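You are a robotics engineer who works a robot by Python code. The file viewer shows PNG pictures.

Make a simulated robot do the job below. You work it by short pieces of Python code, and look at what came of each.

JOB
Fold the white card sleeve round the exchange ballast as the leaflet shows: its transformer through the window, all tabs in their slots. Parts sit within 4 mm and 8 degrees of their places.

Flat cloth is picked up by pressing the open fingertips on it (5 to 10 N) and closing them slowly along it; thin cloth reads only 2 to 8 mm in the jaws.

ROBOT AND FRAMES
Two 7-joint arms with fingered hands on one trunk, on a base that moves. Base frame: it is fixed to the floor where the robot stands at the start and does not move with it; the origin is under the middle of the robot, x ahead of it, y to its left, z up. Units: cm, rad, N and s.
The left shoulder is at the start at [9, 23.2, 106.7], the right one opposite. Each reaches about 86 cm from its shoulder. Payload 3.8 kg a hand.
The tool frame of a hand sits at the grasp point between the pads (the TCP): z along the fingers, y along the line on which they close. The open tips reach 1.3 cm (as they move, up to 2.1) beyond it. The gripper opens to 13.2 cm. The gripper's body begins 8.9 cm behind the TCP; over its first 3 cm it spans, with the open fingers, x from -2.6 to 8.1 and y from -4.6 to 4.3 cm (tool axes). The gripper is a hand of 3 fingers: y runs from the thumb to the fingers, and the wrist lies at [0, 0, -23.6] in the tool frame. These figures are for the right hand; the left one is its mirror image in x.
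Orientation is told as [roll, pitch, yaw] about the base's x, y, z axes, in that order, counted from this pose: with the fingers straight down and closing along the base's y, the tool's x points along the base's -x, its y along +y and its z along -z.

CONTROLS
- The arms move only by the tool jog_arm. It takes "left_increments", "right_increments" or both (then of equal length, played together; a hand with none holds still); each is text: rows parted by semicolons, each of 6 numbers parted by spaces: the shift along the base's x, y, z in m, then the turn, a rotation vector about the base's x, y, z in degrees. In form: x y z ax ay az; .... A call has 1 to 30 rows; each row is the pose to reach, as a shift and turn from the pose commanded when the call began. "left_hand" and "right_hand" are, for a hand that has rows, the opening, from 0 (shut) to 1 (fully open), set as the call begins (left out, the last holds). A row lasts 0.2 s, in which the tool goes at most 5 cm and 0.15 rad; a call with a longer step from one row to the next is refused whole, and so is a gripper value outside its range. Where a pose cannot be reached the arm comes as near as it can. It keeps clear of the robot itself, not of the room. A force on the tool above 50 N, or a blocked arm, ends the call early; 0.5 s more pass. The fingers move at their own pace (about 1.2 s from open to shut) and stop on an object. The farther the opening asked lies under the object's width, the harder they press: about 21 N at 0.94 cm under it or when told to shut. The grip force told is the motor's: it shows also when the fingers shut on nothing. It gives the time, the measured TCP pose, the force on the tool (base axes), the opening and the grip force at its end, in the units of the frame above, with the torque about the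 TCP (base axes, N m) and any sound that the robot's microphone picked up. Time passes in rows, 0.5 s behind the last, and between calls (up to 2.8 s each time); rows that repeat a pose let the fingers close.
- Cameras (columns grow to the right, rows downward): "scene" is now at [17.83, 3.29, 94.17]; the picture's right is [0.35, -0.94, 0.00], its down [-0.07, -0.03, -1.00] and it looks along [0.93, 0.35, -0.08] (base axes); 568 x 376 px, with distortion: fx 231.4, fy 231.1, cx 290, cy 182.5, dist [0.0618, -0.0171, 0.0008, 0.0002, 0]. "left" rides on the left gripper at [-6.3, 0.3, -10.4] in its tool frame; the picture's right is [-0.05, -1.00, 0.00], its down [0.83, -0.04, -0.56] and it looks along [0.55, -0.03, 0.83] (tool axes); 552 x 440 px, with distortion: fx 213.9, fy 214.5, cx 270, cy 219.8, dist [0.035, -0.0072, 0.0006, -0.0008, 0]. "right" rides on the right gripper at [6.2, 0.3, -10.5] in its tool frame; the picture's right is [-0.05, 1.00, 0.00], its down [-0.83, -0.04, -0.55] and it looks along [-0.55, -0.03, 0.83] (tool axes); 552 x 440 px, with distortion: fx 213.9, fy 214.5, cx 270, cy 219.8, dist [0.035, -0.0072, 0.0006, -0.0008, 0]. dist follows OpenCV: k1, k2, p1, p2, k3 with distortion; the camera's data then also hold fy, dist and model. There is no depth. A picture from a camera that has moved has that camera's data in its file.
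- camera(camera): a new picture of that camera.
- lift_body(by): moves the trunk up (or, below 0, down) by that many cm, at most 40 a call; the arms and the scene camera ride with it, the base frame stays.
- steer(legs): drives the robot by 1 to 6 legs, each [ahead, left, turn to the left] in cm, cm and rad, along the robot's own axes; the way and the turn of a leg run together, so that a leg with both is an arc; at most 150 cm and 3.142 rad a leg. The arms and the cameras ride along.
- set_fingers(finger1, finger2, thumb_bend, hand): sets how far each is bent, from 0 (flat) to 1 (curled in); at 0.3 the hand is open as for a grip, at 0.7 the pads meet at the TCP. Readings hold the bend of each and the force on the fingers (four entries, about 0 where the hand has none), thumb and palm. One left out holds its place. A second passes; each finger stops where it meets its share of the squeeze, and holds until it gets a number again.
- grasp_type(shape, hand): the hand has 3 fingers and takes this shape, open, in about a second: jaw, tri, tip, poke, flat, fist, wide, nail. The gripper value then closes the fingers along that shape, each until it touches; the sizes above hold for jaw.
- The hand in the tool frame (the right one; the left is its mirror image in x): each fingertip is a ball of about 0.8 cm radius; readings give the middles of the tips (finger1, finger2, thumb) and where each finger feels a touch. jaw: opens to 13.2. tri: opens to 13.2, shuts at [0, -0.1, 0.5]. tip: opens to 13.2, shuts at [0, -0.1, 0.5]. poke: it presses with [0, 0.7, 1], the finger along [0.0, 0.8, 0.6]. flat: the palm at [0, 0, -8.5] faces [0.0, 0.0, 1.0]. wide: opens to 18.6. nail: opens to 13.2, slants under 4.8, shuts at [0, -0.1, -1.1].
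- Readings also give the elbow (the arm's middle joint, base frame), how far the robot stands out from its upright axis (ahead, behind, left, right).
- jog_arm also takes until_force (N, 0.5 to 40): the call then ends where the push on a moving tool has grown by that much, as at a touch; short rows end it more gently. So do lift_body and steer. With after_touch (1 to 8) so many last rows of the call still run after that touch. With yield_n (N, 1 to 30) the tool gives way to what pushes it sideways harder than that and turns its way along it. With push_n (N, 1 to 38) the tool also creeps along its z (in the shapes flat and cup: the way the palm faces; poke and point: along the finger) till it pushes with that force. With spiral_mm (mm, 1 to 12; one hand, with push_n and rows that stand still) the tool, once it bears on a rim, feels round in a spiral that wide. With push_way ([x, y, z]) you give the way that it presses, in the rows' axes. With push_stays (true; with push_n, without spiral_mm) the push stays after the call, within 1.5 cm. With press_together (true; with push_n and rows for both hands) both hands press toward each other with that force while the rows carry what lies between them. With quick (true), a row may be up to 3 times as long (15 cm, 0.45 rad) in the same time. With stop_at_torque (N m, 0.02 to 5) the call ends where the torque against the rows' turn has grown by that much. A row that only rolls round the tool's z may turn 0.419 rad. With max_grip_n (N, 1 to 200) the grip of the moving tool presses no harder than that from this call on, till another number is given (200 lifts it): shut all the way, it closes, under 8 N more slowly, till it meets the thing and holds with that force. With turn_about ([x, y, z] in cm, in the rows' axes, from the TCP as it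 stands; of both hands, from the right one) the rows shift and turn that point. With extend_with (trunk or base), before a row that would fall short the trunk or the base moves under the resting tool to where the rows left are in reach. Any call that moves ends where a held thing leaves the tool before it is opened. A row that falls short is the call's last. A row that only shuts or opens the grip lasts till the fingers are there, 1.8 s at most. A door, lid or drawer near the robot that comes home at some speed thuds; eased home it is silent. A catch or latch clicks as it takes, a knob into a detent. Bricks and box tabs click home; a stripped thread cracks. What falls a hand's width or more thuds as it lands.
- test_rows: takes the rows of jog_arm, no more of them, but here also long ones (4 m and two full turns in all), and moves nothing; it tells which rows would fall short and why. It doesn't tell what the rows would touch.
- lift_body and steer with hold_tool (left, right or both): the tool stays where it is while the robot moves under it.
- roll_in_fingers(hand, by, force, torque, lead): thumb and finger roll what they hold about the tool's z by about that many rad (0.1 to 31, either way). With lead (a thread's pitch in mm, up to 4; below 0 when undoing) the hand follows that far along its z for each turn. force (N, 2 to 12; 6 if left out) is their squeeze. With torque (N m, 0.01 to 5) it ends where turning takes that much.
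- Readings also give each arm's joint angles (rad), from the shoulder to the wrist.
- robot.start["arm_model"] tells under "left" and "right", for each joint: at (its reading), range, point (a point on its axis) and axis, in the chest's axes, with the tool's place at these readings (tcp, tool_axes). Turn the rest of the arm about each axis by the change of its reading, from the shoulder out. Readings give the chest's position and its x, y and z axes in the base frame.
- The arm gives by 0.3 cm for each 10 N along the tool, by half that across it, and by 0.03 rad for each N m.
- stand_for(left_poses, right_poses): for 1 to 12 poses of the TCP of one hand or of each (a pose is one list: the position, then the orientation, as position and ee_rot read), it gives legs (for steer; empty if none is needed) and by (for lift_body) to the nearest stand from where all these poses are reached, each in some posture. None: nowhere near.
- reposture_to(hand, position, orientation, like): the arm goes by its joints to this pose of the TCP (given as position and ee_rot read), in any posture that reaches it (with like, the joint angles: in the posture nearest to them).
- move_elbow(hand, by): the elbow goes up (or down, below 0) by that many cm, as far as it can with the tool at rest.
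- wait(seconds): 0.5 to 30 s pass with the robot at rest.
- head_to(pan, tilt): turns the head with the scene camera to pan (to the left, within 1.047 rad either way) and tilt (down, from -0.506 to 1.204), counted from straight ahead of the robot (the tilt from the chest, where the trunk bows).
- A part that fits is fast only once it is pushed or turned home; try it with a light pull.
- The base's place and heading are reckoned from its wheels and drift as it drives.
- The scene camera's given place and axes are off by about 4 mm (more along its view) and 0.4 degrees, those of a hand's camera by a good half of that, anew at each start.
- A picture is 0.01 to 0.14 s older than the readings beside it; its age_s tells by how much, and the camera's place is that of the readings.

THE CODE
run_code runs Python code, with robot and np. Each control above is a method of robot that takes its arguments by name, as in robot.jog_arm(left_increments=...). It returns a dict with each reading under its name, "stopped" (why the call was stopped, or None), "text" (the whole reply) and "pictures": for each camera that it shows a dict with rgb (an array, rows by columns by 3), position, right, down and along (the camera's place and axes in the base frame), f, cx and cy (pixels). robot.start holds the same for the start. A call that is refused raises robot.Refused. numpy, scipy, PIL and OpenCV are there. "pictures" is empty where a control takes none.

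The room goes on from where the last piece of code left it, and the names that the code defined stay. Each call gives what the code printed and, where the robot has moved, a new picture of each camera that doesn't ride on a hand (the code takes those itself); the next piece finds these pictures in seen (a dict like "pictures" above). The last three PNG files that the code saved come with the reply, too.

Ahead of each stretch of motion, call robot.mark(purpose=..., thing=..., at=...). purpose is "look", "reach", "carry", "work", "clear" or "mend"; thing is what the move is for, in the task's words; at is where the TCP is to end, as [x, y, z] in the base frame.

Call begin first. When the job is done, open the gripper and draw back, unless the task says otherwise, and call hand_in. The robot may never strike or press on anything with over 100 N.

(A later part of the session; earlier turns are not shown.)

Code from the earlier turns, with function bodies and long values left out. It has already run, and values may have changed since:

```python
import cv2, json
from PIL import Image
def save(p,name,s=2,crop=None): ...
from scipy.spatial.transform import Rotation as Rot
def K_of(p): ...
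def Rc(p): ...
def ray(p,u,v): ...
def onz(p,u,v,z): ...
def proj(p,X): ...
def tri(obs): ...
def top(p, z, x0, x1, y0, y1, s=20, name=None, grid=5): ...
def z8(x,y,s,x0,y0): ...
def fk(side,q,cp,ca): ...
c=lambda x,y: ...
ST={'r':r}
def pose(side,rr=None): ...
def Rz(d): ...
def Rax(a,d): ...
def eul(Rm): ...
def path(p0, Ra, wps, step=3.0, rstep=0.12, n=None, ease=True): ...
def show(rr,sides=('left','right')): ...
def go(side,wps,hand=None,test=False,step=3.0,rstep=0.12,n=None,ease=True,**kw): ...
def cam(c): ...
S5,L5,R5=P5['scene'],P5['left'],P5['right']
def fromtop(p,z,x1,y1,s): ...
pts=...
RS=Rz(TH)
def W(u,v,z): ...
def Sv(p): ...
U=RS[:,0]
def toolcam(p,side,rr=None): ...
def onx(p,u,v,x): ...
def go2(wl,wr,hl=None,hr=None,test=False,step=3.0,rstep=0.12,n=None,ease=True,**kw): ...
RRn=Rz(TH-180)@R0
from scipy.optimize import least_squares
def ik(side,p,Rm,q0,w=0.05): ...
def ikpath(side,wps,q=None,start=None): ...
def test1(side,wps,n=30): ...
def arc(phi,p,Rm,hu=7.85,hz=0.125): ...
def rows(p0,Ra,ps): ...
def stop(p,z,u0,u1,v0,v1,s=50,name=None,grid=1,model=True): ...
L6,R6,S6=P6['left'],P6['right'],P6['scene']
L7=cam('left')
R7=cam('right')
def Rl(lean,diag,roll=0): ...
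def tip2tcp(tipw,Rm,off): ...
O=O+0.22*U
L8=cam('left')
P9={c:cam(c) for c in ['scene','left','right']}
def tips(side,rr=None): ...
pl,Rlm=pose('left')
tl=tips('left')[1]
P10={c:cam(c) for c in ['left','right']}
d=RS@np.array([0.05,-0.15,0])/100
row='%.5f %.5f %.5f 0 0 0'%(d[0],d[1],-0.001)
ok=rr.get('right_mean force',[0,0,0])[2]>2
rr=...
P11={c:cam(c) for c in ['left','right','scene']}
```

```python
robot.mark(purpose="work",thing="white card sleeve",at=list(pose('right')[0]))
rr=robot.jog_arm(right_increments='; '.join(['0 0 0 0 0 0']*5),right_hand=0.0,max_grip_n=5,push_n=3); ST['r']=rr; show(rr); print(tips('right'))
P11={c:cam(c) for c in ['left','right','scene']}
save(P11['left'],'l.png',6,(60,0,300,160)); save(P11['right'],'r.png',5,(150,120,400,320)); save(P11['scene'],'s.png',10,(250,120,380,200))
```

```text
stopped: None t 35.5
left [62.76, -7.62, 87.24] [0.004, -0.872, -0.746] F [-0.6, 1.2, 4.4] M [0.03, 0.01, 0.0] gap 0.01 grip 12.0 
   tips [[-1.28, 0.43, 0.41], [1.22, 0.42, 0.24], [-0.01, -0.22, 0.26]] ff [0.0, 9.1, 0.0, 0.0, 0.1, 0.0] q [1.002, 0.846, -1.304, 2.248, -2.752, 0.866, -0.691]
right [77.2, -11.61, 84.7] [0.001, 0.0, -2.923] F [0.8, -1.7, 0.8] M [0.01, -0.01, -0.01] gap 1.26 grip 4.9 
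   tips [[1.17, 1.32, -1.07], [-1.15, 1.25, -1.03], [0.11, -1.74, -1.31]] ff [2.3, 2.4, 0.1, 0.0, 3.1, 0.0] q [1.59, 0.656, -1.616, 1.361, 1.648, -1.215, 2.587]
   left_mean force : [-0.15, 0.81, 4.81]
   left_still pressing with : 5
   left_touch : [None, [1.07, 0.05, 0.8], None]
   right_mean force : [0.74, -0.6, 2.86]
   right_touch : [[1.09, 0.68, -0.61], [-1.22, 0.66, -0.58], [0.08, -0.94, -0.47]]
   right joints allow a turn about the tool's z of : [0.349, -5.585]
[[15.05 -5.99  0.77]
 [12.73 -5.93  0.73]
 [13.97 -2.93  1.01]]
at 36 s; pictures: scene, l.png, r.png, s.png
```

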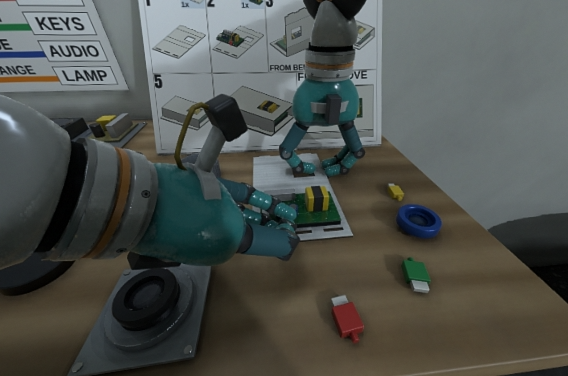

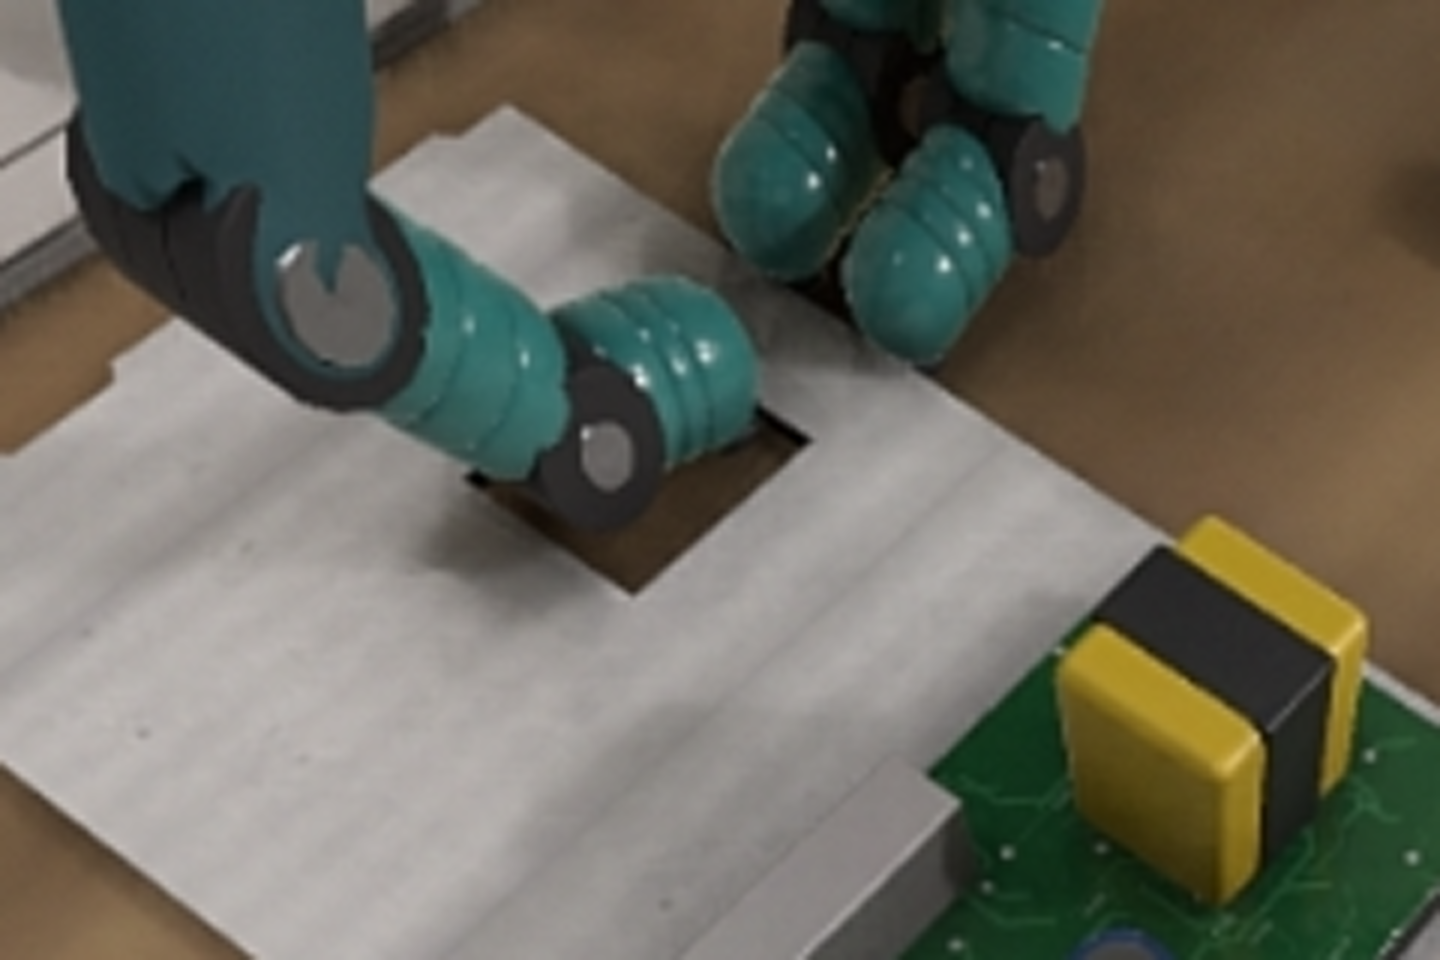

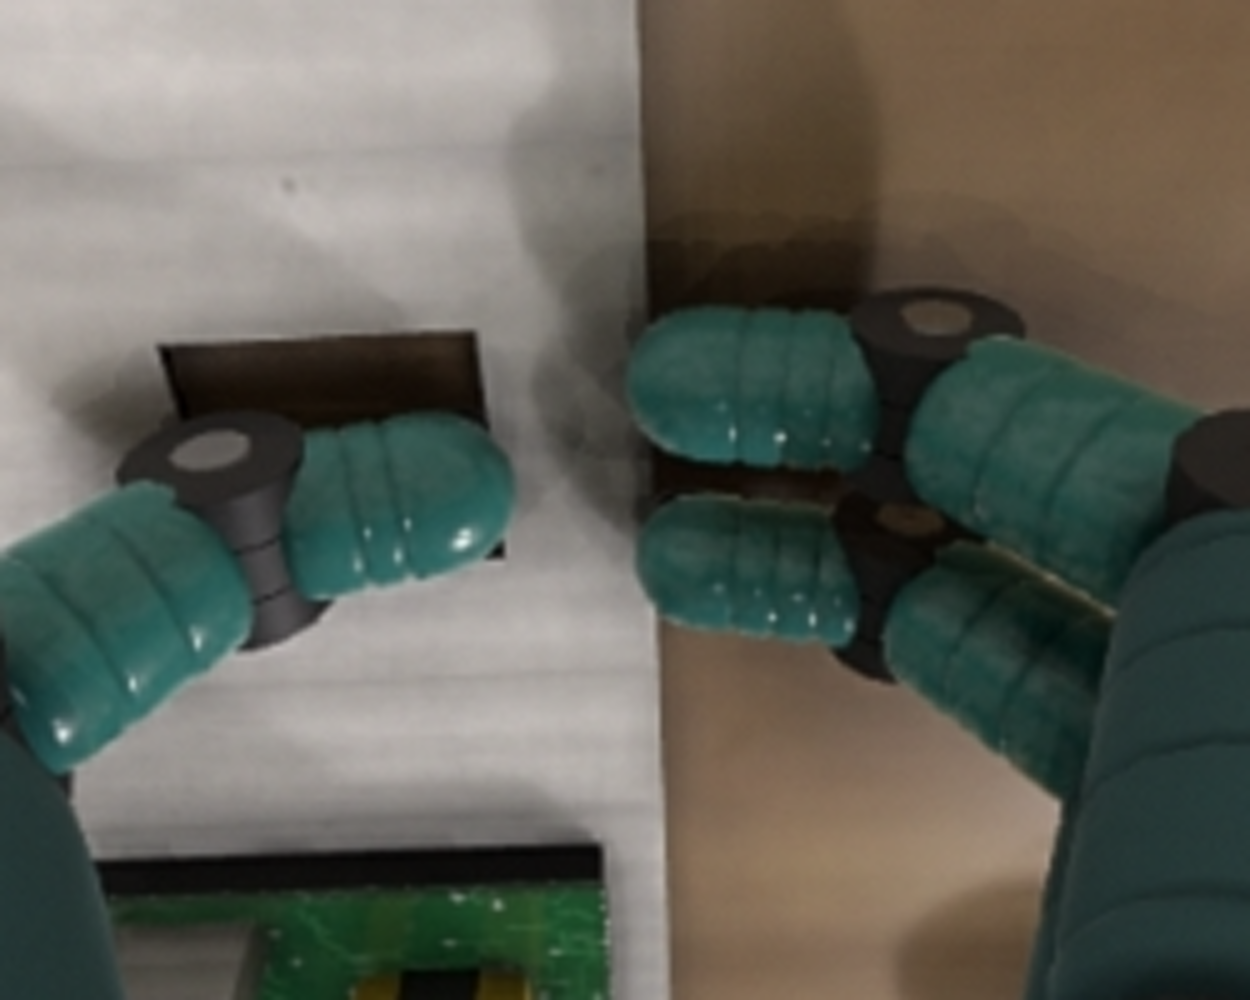

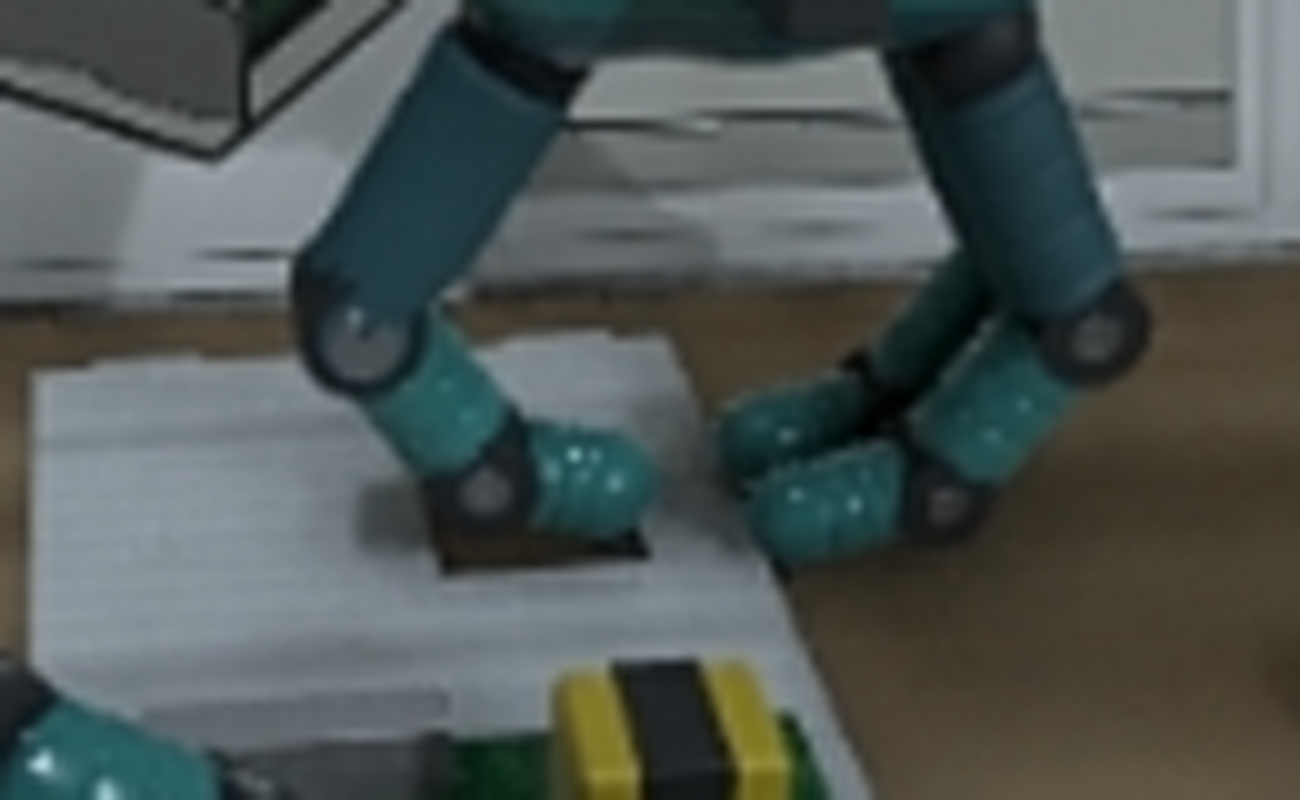

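```python
p,Ra=pose('right'); G0=(p.copy(),Ra.copy())
robot.mark(purpose="work",thing="white card sleeve",at=list(arc(55,p,Ra,7.88,0.15)[0]))
ps=[arc(a,p,Ra,7.88,0.15) for a in (1.5,4,8,12,16,19,20,20,20)]
rr=robot.jog_arm(right_increments=rows(p,Ra,ps)); ST['r']=rr; show(rr); print(tips('right'))
P12={c:cam(c) for c in ['left','right','scene']}
save(P12['left'],'l.png',2.5); save(P12['right'],'r.png',2.5); save(P12['scene'],'s.png',7,(220,90,400,250))
```

```text
stopped: None t 37.5
left [62.76, -7.61, 87.25] [0.002, -0.872, -0.746] F [-0.2, 1.3, 5.3] M [0.03, 0.05, -0.01] gap 0.01 grip 12.3 
   tips [[-1.28, 0.43, 0.41], [1.18, 0.25, 0.29], [-0.01, -0.22, 0.26]] ff [0.0, 0.0, 0.0, 0.0, 0.1, 0.0] q [1.002, 0.846, -1.306, 2.246, -2.751, 0.866, -0.693]
right [77.11, -11.68, 86.58] [0.004, 0.352, -2.929] F [2.3, -0.6, -0.7] M [0.01, 0.02, 0.01] gap 1.11 grip 4.6 
   tips [[1.17, 1.32, -1.07], [-1.15, 1.25, -1.03], [0.02, -1.51, -1.24]] ff [2.3, 2.1, 0.0, 0.0, 3.2, 0.0] q [1.555, 0.782, -1.578, 1.759, 1.141, -1.169, 3.014]
   left_mean force : [-0.72, 1.01, 5.65]
   left_still pressing with : 5
   right_mean force : [1.63, -1.22, -0.27]
   right_touch : [[0.9, 0.7, -0.38], [-1.43, 0.74, -0.44], [0.31, -1.0, -0.36]]
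   right joints allow a turn about the tool's z of : [0.0, -6.109]
[[14.49 -6.04  2.99]
 [12.33 -5.97  2.16]
 [13.36 -3.21  2.75]]
at 37 s; pictures: scene, l.png, r.png, s.png
```

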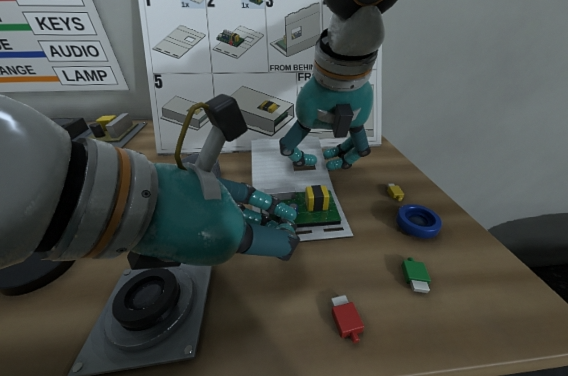

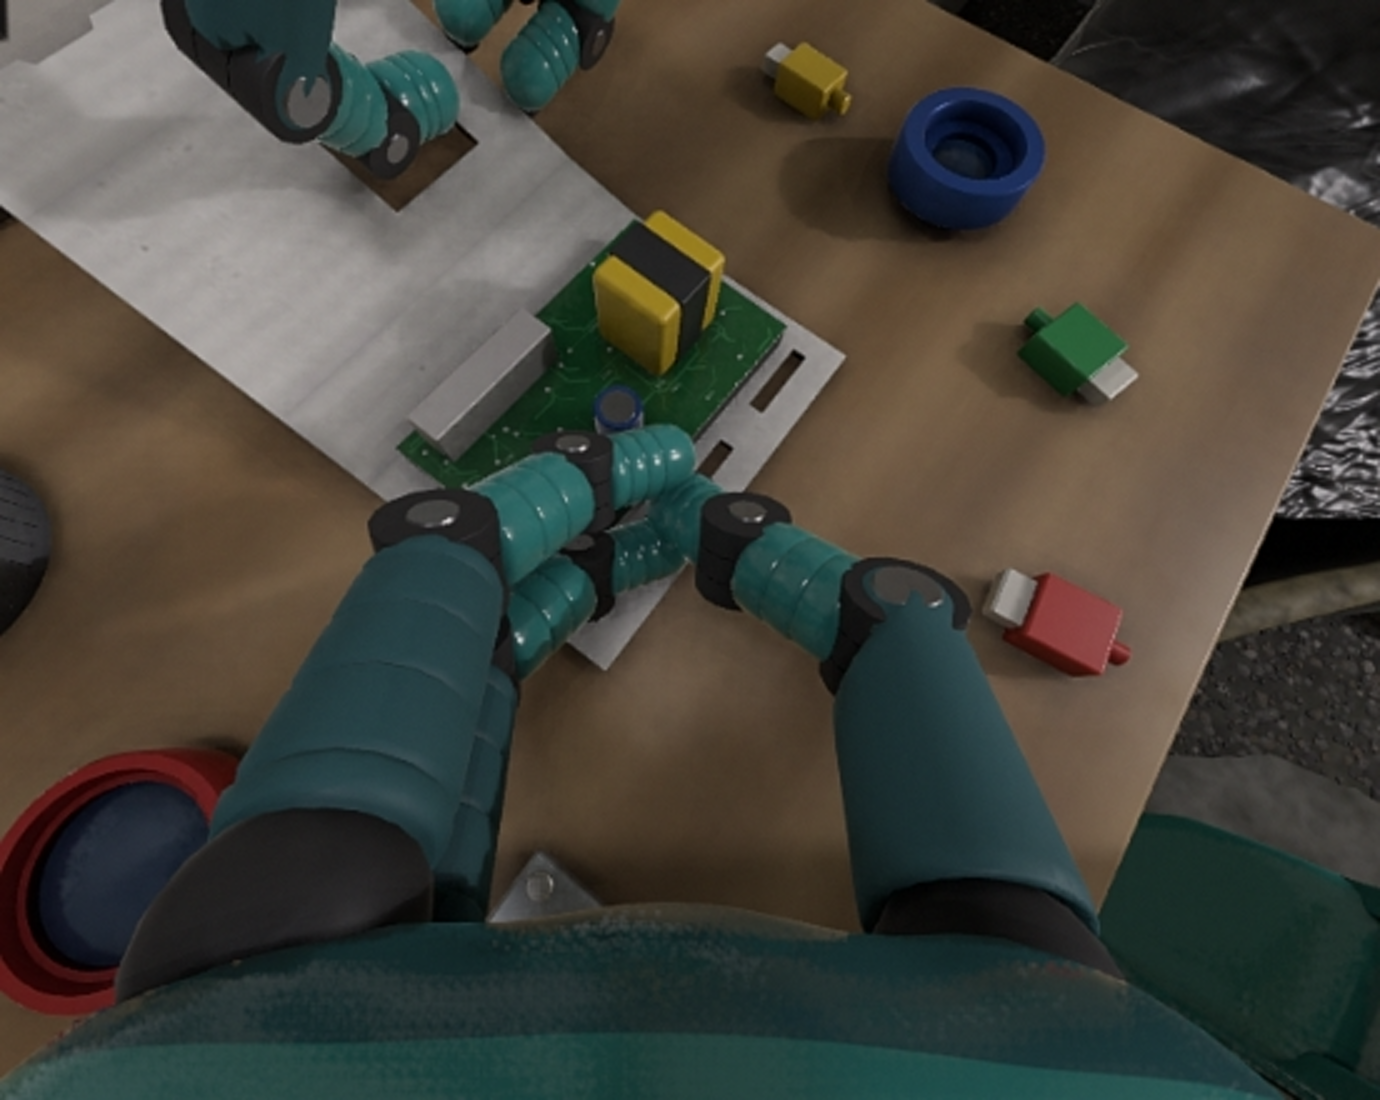

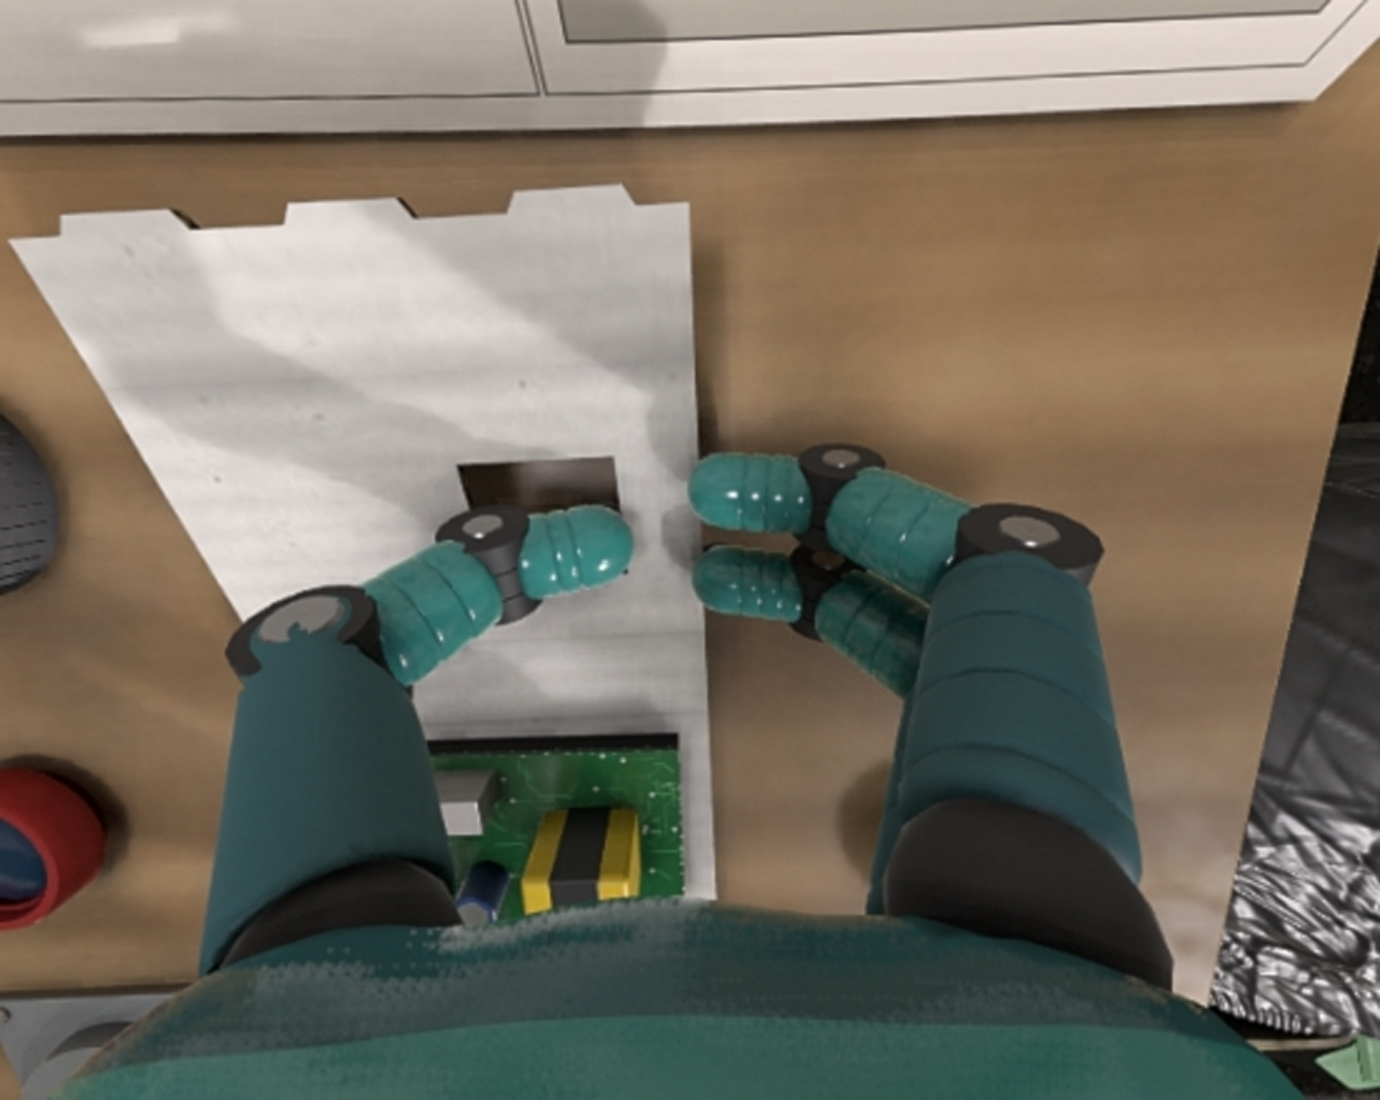

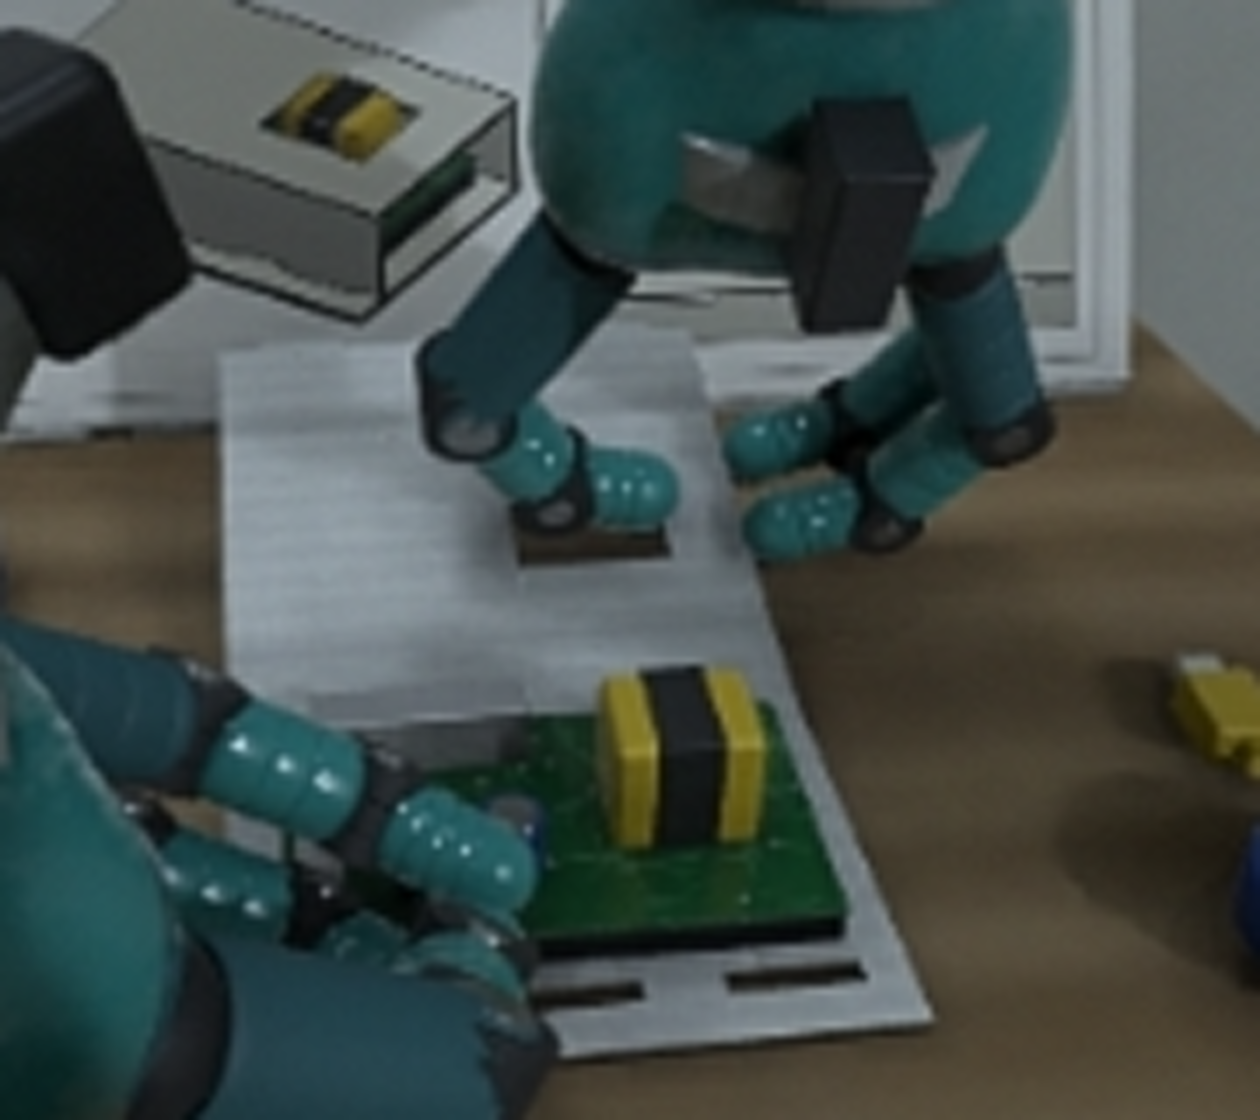

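```python
Oold=O-0.22*U
def rp(p,z,u1,v1,s,Oo): return lambda c,r_: proj(p,Oo+RS@np.array([u1-(r_+.5)/s,v1-(c+.5)/s,z]))[0]
OB=[]
def add(c,p,f,d): 
    for k,xy in d.items(): OB.append((c,p,k,np.array(f(*xy))))
add('right',P9['right'],rp(P9['right'],.2,21,7,55,O),dict(FL=(55,58),FR=(671,58),NR=(669,1119),wFL=(396,293),wFR=(574,293),wNR=(574,450)))
add('left',P9['left'],rp(P9['left'],.2,21,7,55,O),dict(FL=(67,68),NL=(67,1148),NR=(693,1147),wFL=(413,308),wFR=(595,308),wNL=(413,467),wNR=(595,467),s3=(585,1085)))
add('left',L8,rp(L8,.2,16,7,60,O),dict(NL=(76,953),NR=(756,953),wFL=(454,43),wFR=(650,43),wNR=(650,215),s3=(640,885),s1=(195,885)))
add('right',R7,rp(R7,.2,21,7,55,Oold),dict(FR=(692,44),NL=(63,1123),NR=(688,1123),wFL=(410,283),wFR=(592,283),wNL=(410,443),wNR=(592,443)))
add('left',L6,rp(L6,.25,21,7,55,Oold),dict(FL=(80,79),FR=(694,80),NL=(80,1141),NR=(698,1141),wFL=(421,314),wFR=(601,314),wNR=(601,471),wNL=(422,471)))
add('left',L7,rp(L7,.2,16,7,60,Oold),dict(NL=(87,941),NR=(763,940),wFL=(459,35),wFR=(655,34),wNR=(656,207),s3=(646,872),s1=(205,872)))
for k,v in pts.items():
    if k[0]=='c': continue
    OB.append(('scene',S5,k,np.array(v[0][1:]))); OB.append(('right',R5,k,np.array(v[1][1:])))
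def corr(p,c6):
    Rm=Rc(p); q=dict(p); q['position']=p['position']+Rm@c6[:3]; Rn=Rm@Rot.from_rotvec(c6[3:]).as_matrix()
    q['right'],q['down'],q['along']=Rn.T; return q
def flat(d):
    hw,Le,a0,a1,b0,b1,su,sv=d
    return dict(NL=(0,hw),NR=(0,-hw),FL=(Le,hw),FR=(Le,-hw),wNL=(a0,b1),wNR=(a0,b0),wFL=(a1,b1),wFR=(a1,b0),s1=(su,sv),s2=(su,0),s3=(su,-sv))
CI={'scene':0,'left':1,'right':2}
def res(x):
    F=flat(x[22:]); out=[]
    for c,p,k,uv in OB:
        Xw=O+RS@(np.array([x[18],x[19],x[21]])+Rz(x[20])@np.array([*F[k],0]))
        q=corr(p,x[6*CI[c]:6*CI[c]+6]); dist=np.linalg.norm(Xw-q['position'])
        out+=list((proj(q,Xw)[0]-uv)/np.hypot(0.4,0.05/dist*214))
    out+=list(x[:18]/np.array([.3,.3,.5,.007,.007,.007]+[.2,.2,.3,.004,.004,.004]*2)); out.append((x[21]-.25)/.05)
    return np.array(out)
s=least_squares(res,np.array([0]*18+[0,0,0,.25,5.7,19.7,12.4,15.3,-3.95,-.6,1.15,3.8]))
print(np.sqrt(np.mean(s.fun**2))); print(s.x[:18].reshape(3,6).round(4)); print(s.x[18:].round(2))
CAL={c:s.x[6*i:6*i+6] for c,i in CI.items()}
def cam(c): return corr(robot.camera(camera=c)['pictures'][c],CAL[c])
stop(corr(P9['left'],CAL['left']),s.x[21],-1,21,-7,7,55,'l.png');stop(corr(P9['right'],CAL['right']),s.x[21],-1,21,-7,7,55,'r.png');
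```

```text
0.6026748916868719
[[-0.1744 -0.0903  0.2619  0.0006 -0.0054  0.0011]
 [ 0.0609  0.3457 -0.3589  0.0027 -0.0013 -0.0027]
 [ 0.2572  0.2344 -0.3599 -0.0016  0.0006 -0.0045]]
[-0.1   0.27  0.2   0.21  5.8  19.97 12.62 15.59 -4.   -0.62  1.18  3.8 ]
at 37 s; pictures: l.png, r.png
```

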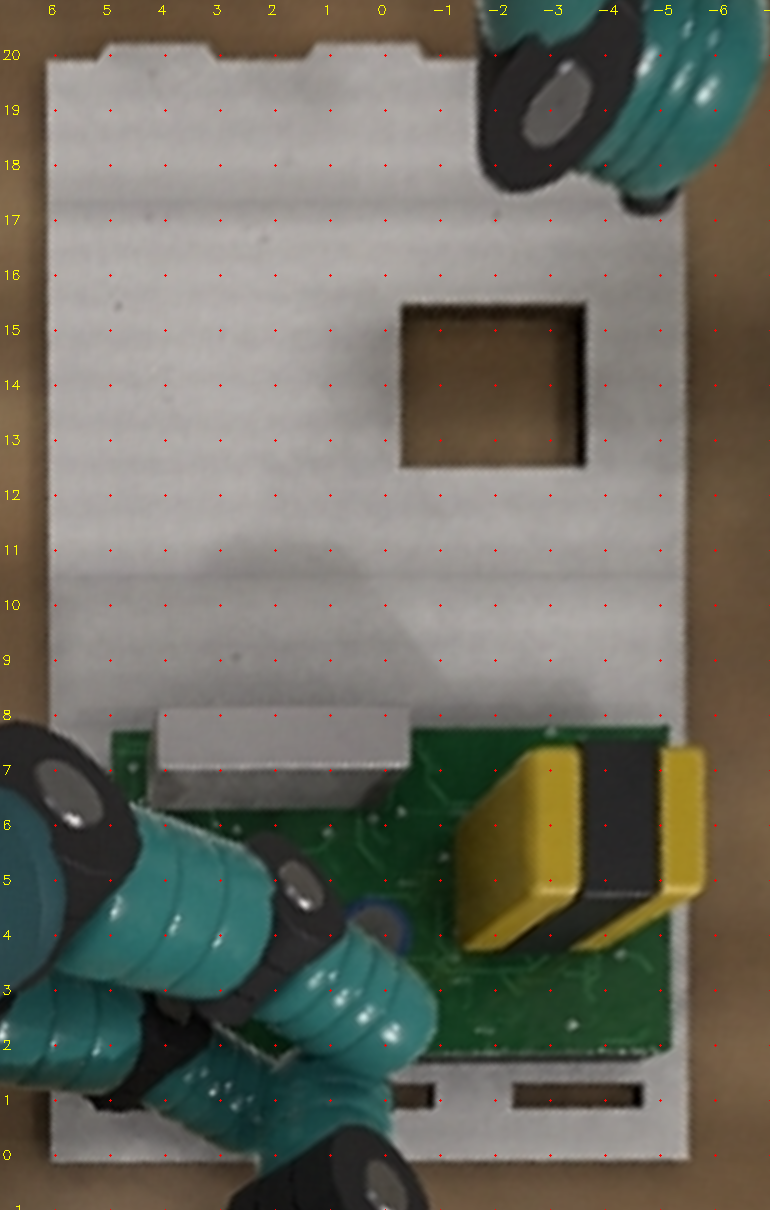

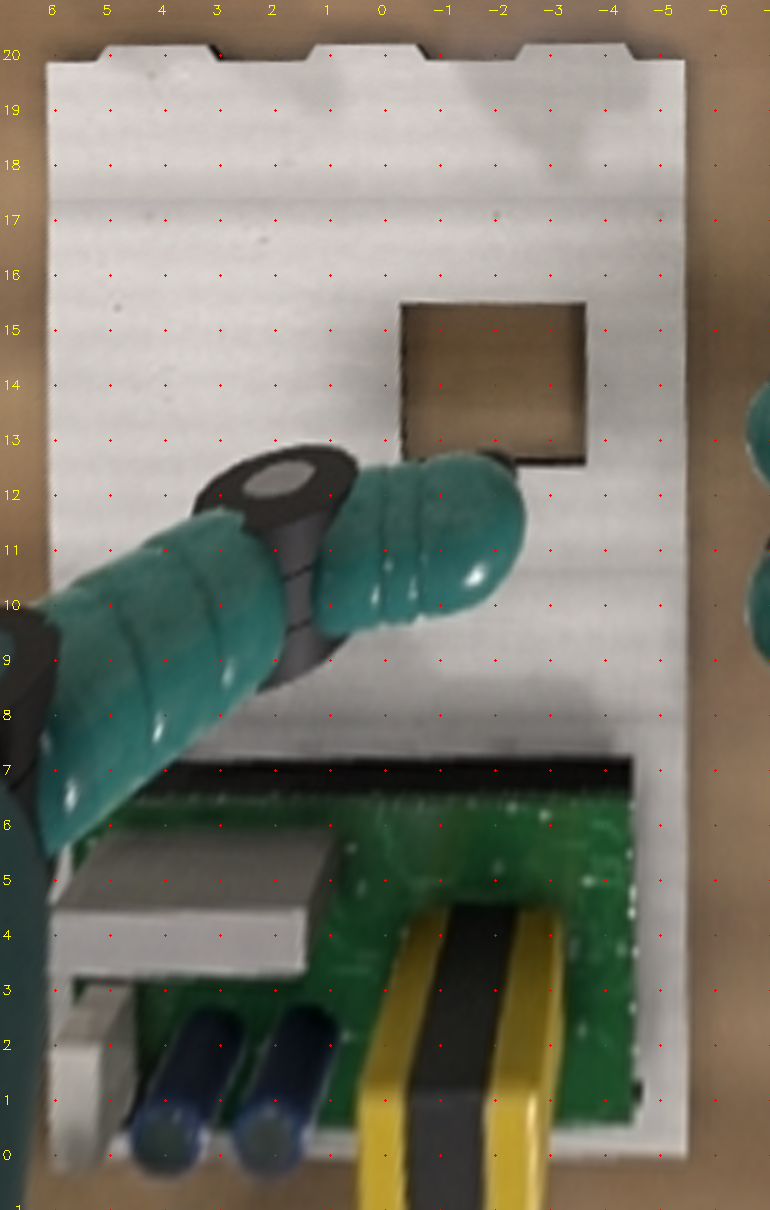

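```python
O=O+RS@np.array([-0.1,0.27,0]); TH=12.4; RS=Rz(TH); U=RS[:,0]; V=RS[:,1]
C1,C2,C3,LE,HW,TK=8.0,10.7,17.45,19.97,5.8,0.21
def cardpt(x,s_,v,side=1):
    # x: u0,v0,yaw,pitch,a1,a2,a3 (deg); s_ along the flat card; side +1 inner face, -1 outer face
    ang=x[3]; pt=np.array([0,TK/2]); last=0
    for c,a in zip((C1,C2,C3),x[4:7]):
        if s_<=c: break
        pt=pt+(c-last)*np.array([np.cos(np.radians(ang)),np.sin(np.radians(ang))]); last=c; ang+=a
    t=np.array([np.cos(np.radians(ang)),np.sin(np.radians(ang))]); pt=pt+(s_-last)*t+side*TK/2*np.array([-t[1],t[0]])
    return O+RS@(np.array([x[0],x[1],0])+Rz(x[2])@np.array([pt[0],v,pt[1]]))
KP=dict(NL=(0,HW),NR=(0,-HW),FL=(LE,HW),FR=(LE,-HW),wNL=(12.62,-.62),wNR=(12.62,-4),wFL=(15.59,-.62),wFR=(15.59,-4),s1=(1.18,3.8),s2=(1.18,0),s3=(1.18,-3.8),
 c1L=(C1,HW),c1R=(C1,-HW),c2L=(C2,HW),c2R=(C2,-HW),c3L=(C3,HW),c3R=(C3,-HW))
def fit(obs,x0,prior=(2,2,10,3,90,90,90)):
    x0=np.array(x0,float)
    def f(x):
        o=[]
        for p,k,uv,sd in obs: o+=list((proj(p,cardpt(x,*KP[k],sd))[0]-uv)/0.7)
        return np.array(o+list((x-x0)/np.array(prior)))
    s=least_squares(f,x0); print('x',s.x.round(2),'rms',np.sqrt(np.mean(s.fun[:-7]**2)).round(2)); return s.x
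def ob(p,sc,x0,y0,side,**d): return [(p,k,np.array(z8(*v,sc,x0,y0)),side) for k,v in d.items()]
def overlay(p,x,name,s=2.5,crop=None,side=1):
    crop=crop or (0,0,p['rgb'].shape[1],p['rgb'].shape[0])
    im=cv2.resize(np.ascontiguousarray(p['rgb'][crop[1]:crop[3],crop[0]:crop[2]]),None,fx=s,fy=s,interpolation=cv2.INTER_CUBIC)
    segs=[((a,v),(b,v)) for v in (HW,-HW) for a,b in zip((0,C1,C2,C3),(C1,C2,C3,LE))]+[((a,HW),(a,-HW)) for a in (0,C1,C2,C3,LE)]+[(KP[a],KP[b]) for a,b in (('wNL','wNR'),('wNR','wFR'),('wFR','wFL'),('wFL','wNL'))]
    for a,b in segs:
        for t in np.linspace(0,1,14):
            uv=proj(p,cardpt(x,a[0]+(b[0]-a[0])*t,a[1]+(b[1]-a[1])*t,side))[0]
            cv2.circle(im,(int((uv[0]-crop[0]+.5)*s),int((uv[1]-crop[1]+.5)*s)),1,(255,0,0),-1)
    Image.fromarray(im).save(name)
Q={c:corr(P12[c],CAL[c]) for c in P12}
obs=ob(Q['right'],2.5,0,0,1,FL=(9,240),FR=(689,203),wFL=(457,465),wFR=(614,456))+ob(Q['left'],2.5,0,0,1,NR=(846,356),NL=(606,670),wNL=(398,211),wNR=(479,144),s3=(778,381))+ob(Q['scene'],7,220,90,1,FL=(219,352),NR=(933,1020),wNL=(518,566),wNR=(671,557))
xc=fit(obs,[0,0,0,0,15,5,0])
overlay(Q['left'],xc,'l.png'); overlay(Q['right'],xc,'r.png')
print(Sv(pose('right')[0]),tips('right'),tips('left'))
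```

```text
x [-0.07  0.04  0.05  3.57  2.2  11.32  2.21] rms 1.23
[13.85037994 -5.04102271  1.58      ] [[14.57 -6.36  2.99]
 [12.41 -6.28  2.16]
 [13.45 -3.52  2.75]] [[1.71 1.33 2.97]
 [0.61 2.6  1.16]
 [0.65 1.72 2.09]]
at 37 s; pictures: l.png, r.png
```

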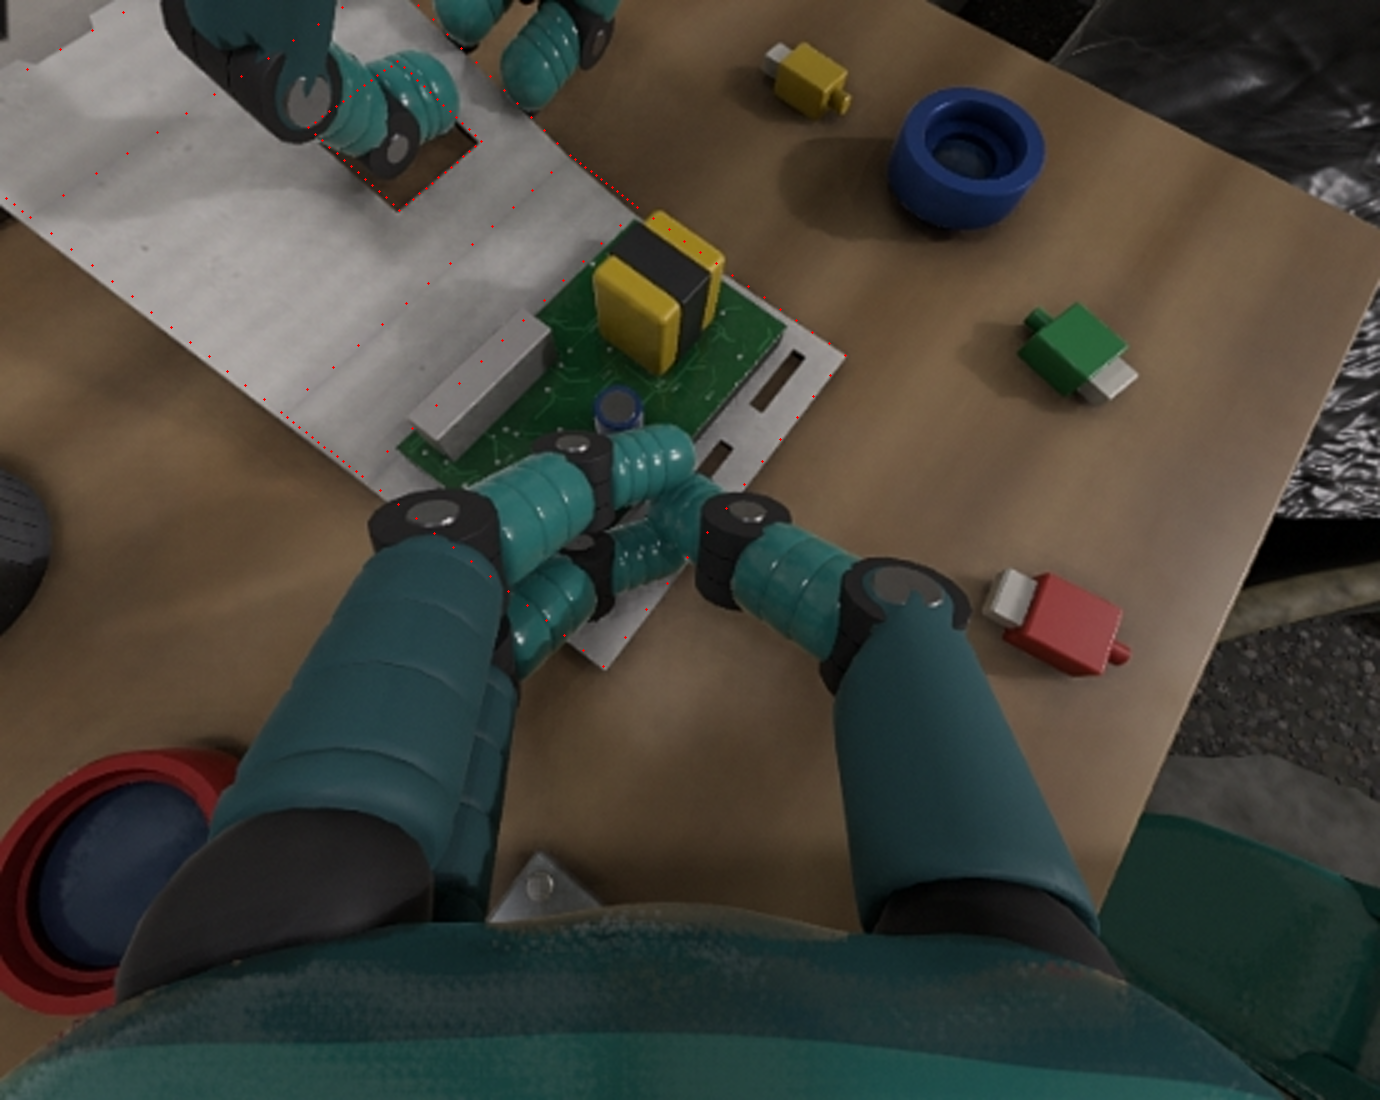

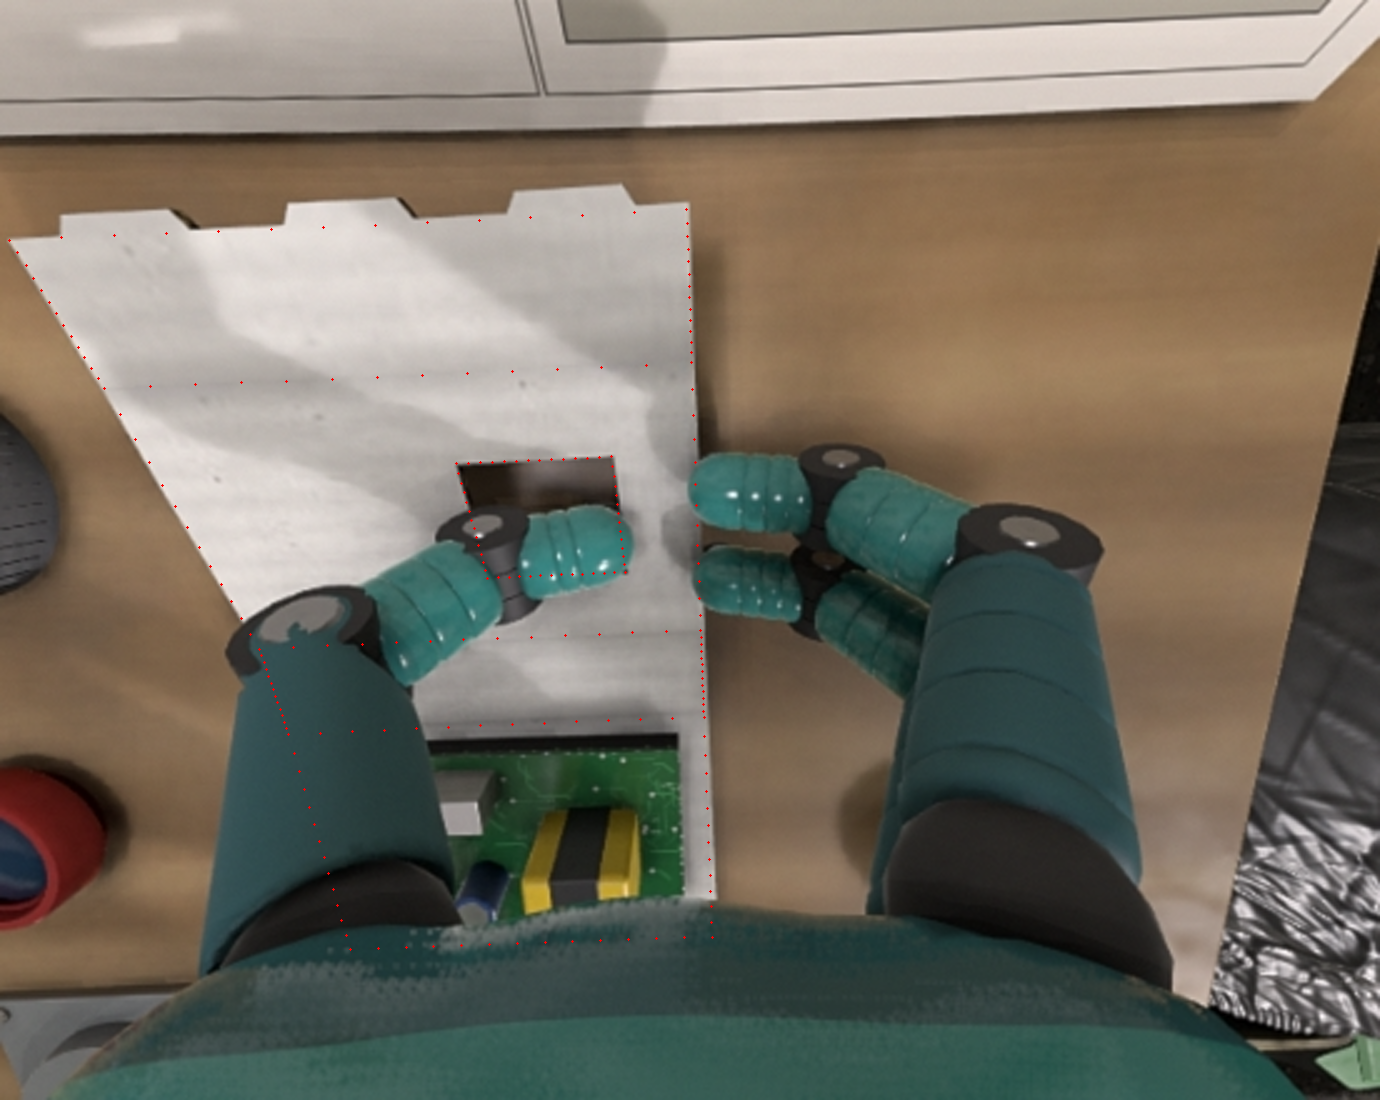

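```python
def panel(x,s_=C2+1e-6):
    o=cardpt(x,s_,0,0); ang=x[3]+x[4]+(x[5] if s_>C2 else 0)+(x[6] if s_>C3 else 0)
    return o, RS@Rz(x[2])@Rax([0,1,0],-ang)
p,Ra=pose('right'); o0,Rp0=panel(xc); loc=Rp0.T@(p-o0); Rloc=Rp0.T@Ra; print(loc)
ps=[]
for pit,a1,a2 in [(3,4,11),(2,8,11),(1,13,10),(0,19,9),(0,25,8),(0,31,8),(0,36,8),(0,40,8),(0,42,8),(0,42,8),(0,42,8)]:
    x=xc.copy(); x[3:6]=pit,a1,a2; o,Rp=panel(x); ps.append((o+Rp@(loc+[0.05,0.05,0]),Rp@Rloc))
print([Sv(q[0]).round(2) for q in ps])
print(robot.test_rows(right_increments=rows(p,Ra,ps))['text'])
q=np.array(ST['r']['right_joint angles'])
for pp,Rm in ps[::2]:
    q,e=ik('right',pp,Rm,q); print(q.round(2),round(e,3),Sv(fk('right',q,ST['r']['chest position'],ST['r']['chest axes'])[2][3]).round(1))
```

```text
[ 3.3056853  -5.08826542 -0.27852483]
[array([13.88, -4.99,  1.62]), array([13.82, -4.99,  1.8 ]), array([13.74, -4.99,  2.01]), array([13.58, -4.99,  2.31]), array([13.35, -4.99,  2.84]), array([13.04, -4.99,  3.39]), array([12.73, -4.99,  3.82]), array([12.46, -4.99,  4.15]), array([12.31, -4.99,  4.3 ]), array([12.31, -4.99,  4.3 ]), array([12.31, -4.99,  4.3 ])]
every row is in reach
right fingertips at the last pose, as now bent (base frame): [[75.7, -13.2, 91.0], [74.3, -13.5, 89.1], [74.3, -10.6, 90.2]]
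[ 1.48  0.78 -1.49  1.77  1.08 -1.23  3.  ] 0.0 [ -4.8 -31.8  31.9]
[ 1.3   0.77 -1.29  1.86  0.85 -1.38  3.  ] 0.0 [ -6.2 -33.1  27.1]
[ 1.14  0.74 -1.16  1.97  0.57 -1.5   3.  ] 0.0 [ -8.1 -33.8  22.4]
[ 0.99  0.71 -1.12  2.08  0.26 -1.56  3.  ] 0.0 [-10.4 -34.2  18.5]
[ 0.93  0.69 -1.12  2.12  0.09 -1.58  3.  ] 0.0 [-11.6 -34.3  16.7]
[ 0.93  0.69 -1.12  2.12  0.09 -1.58  3.  ] 0.0 [-11.6 -34.3  16.7]
at 37 s; pictures: scene
```

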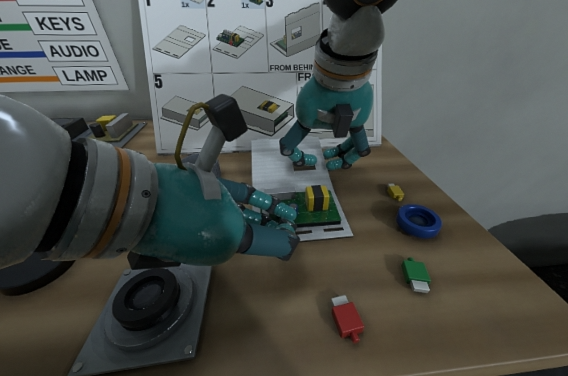

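```python
rr=robot.jog_arm(right_increments=rows(p,Ra,ps)); ST['r']=rr; show(rr); print(Sv(pose('right')[0]),tips('right'))
Q={c:cam(c) for c in ['left','right','scene']}
x=xc.copy(); x[3:6]=0,42,8
overlay(Q['left'],x,'l.png'); overlay(Q['right'],x,'r.png'); overlay(Q['scene'],x,'s.png',7,(220,90,400,250))
```

```text
stopped: stopped in row 6 (right hand): the held thing left the tool; the commanded pose is now the measured one t 38.9
left [62.76, -7.61, 87.22] [0.001, -0.873, -0.742] F [-0.5, 1.2, 4.9] M [0.04, 0.02, -0.02] gap 0.01 grip 12.2 
   tips [[-1.28, 0.43, 0.41], [1.18, 0.25, 0.29], [-0.01, -0.22, 0.26]] ff [0.0, 0.0, 0.0, 0.0, 0.1, 0.0] q [1.0, 0.845, -1.306, 2.244, -2.751, 0.862, -0.693]
right [76.66, -11.55, 87.47] [-0.001, 0.526, -2.922] F [-0.2, -0.3, 0.1] M [-0.04, 0.02, 0.01] gap 0.51 grip 5.5 
   tips [[1.14, 0.81, -1.19], [-1.14, 0.76, -1.17], [-0.02, -1.21, -1.28]] ff [0.1, 0.1, 0.1, 0.0, 0.0, 0.0] q [1.241, 0.763, -1.241, 1.902, 0.759, -1.417, 3.002]
   left_still pressing with : 5
   right joints allow a turn about the tool's z of : [1.222, -6.283]
   stopped in row 6 (right hand) : the held thing left the tool; the commanded pose is now the measured one
[13.438793   -4.81742442  2.47      ] [[13.83 -5.63  4.07]
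 [11.87 -5.58  2.91]
 [12.77 -3.61  3.57]]
at 39 s; pictures: scene, l.png, r.png, s.png
```

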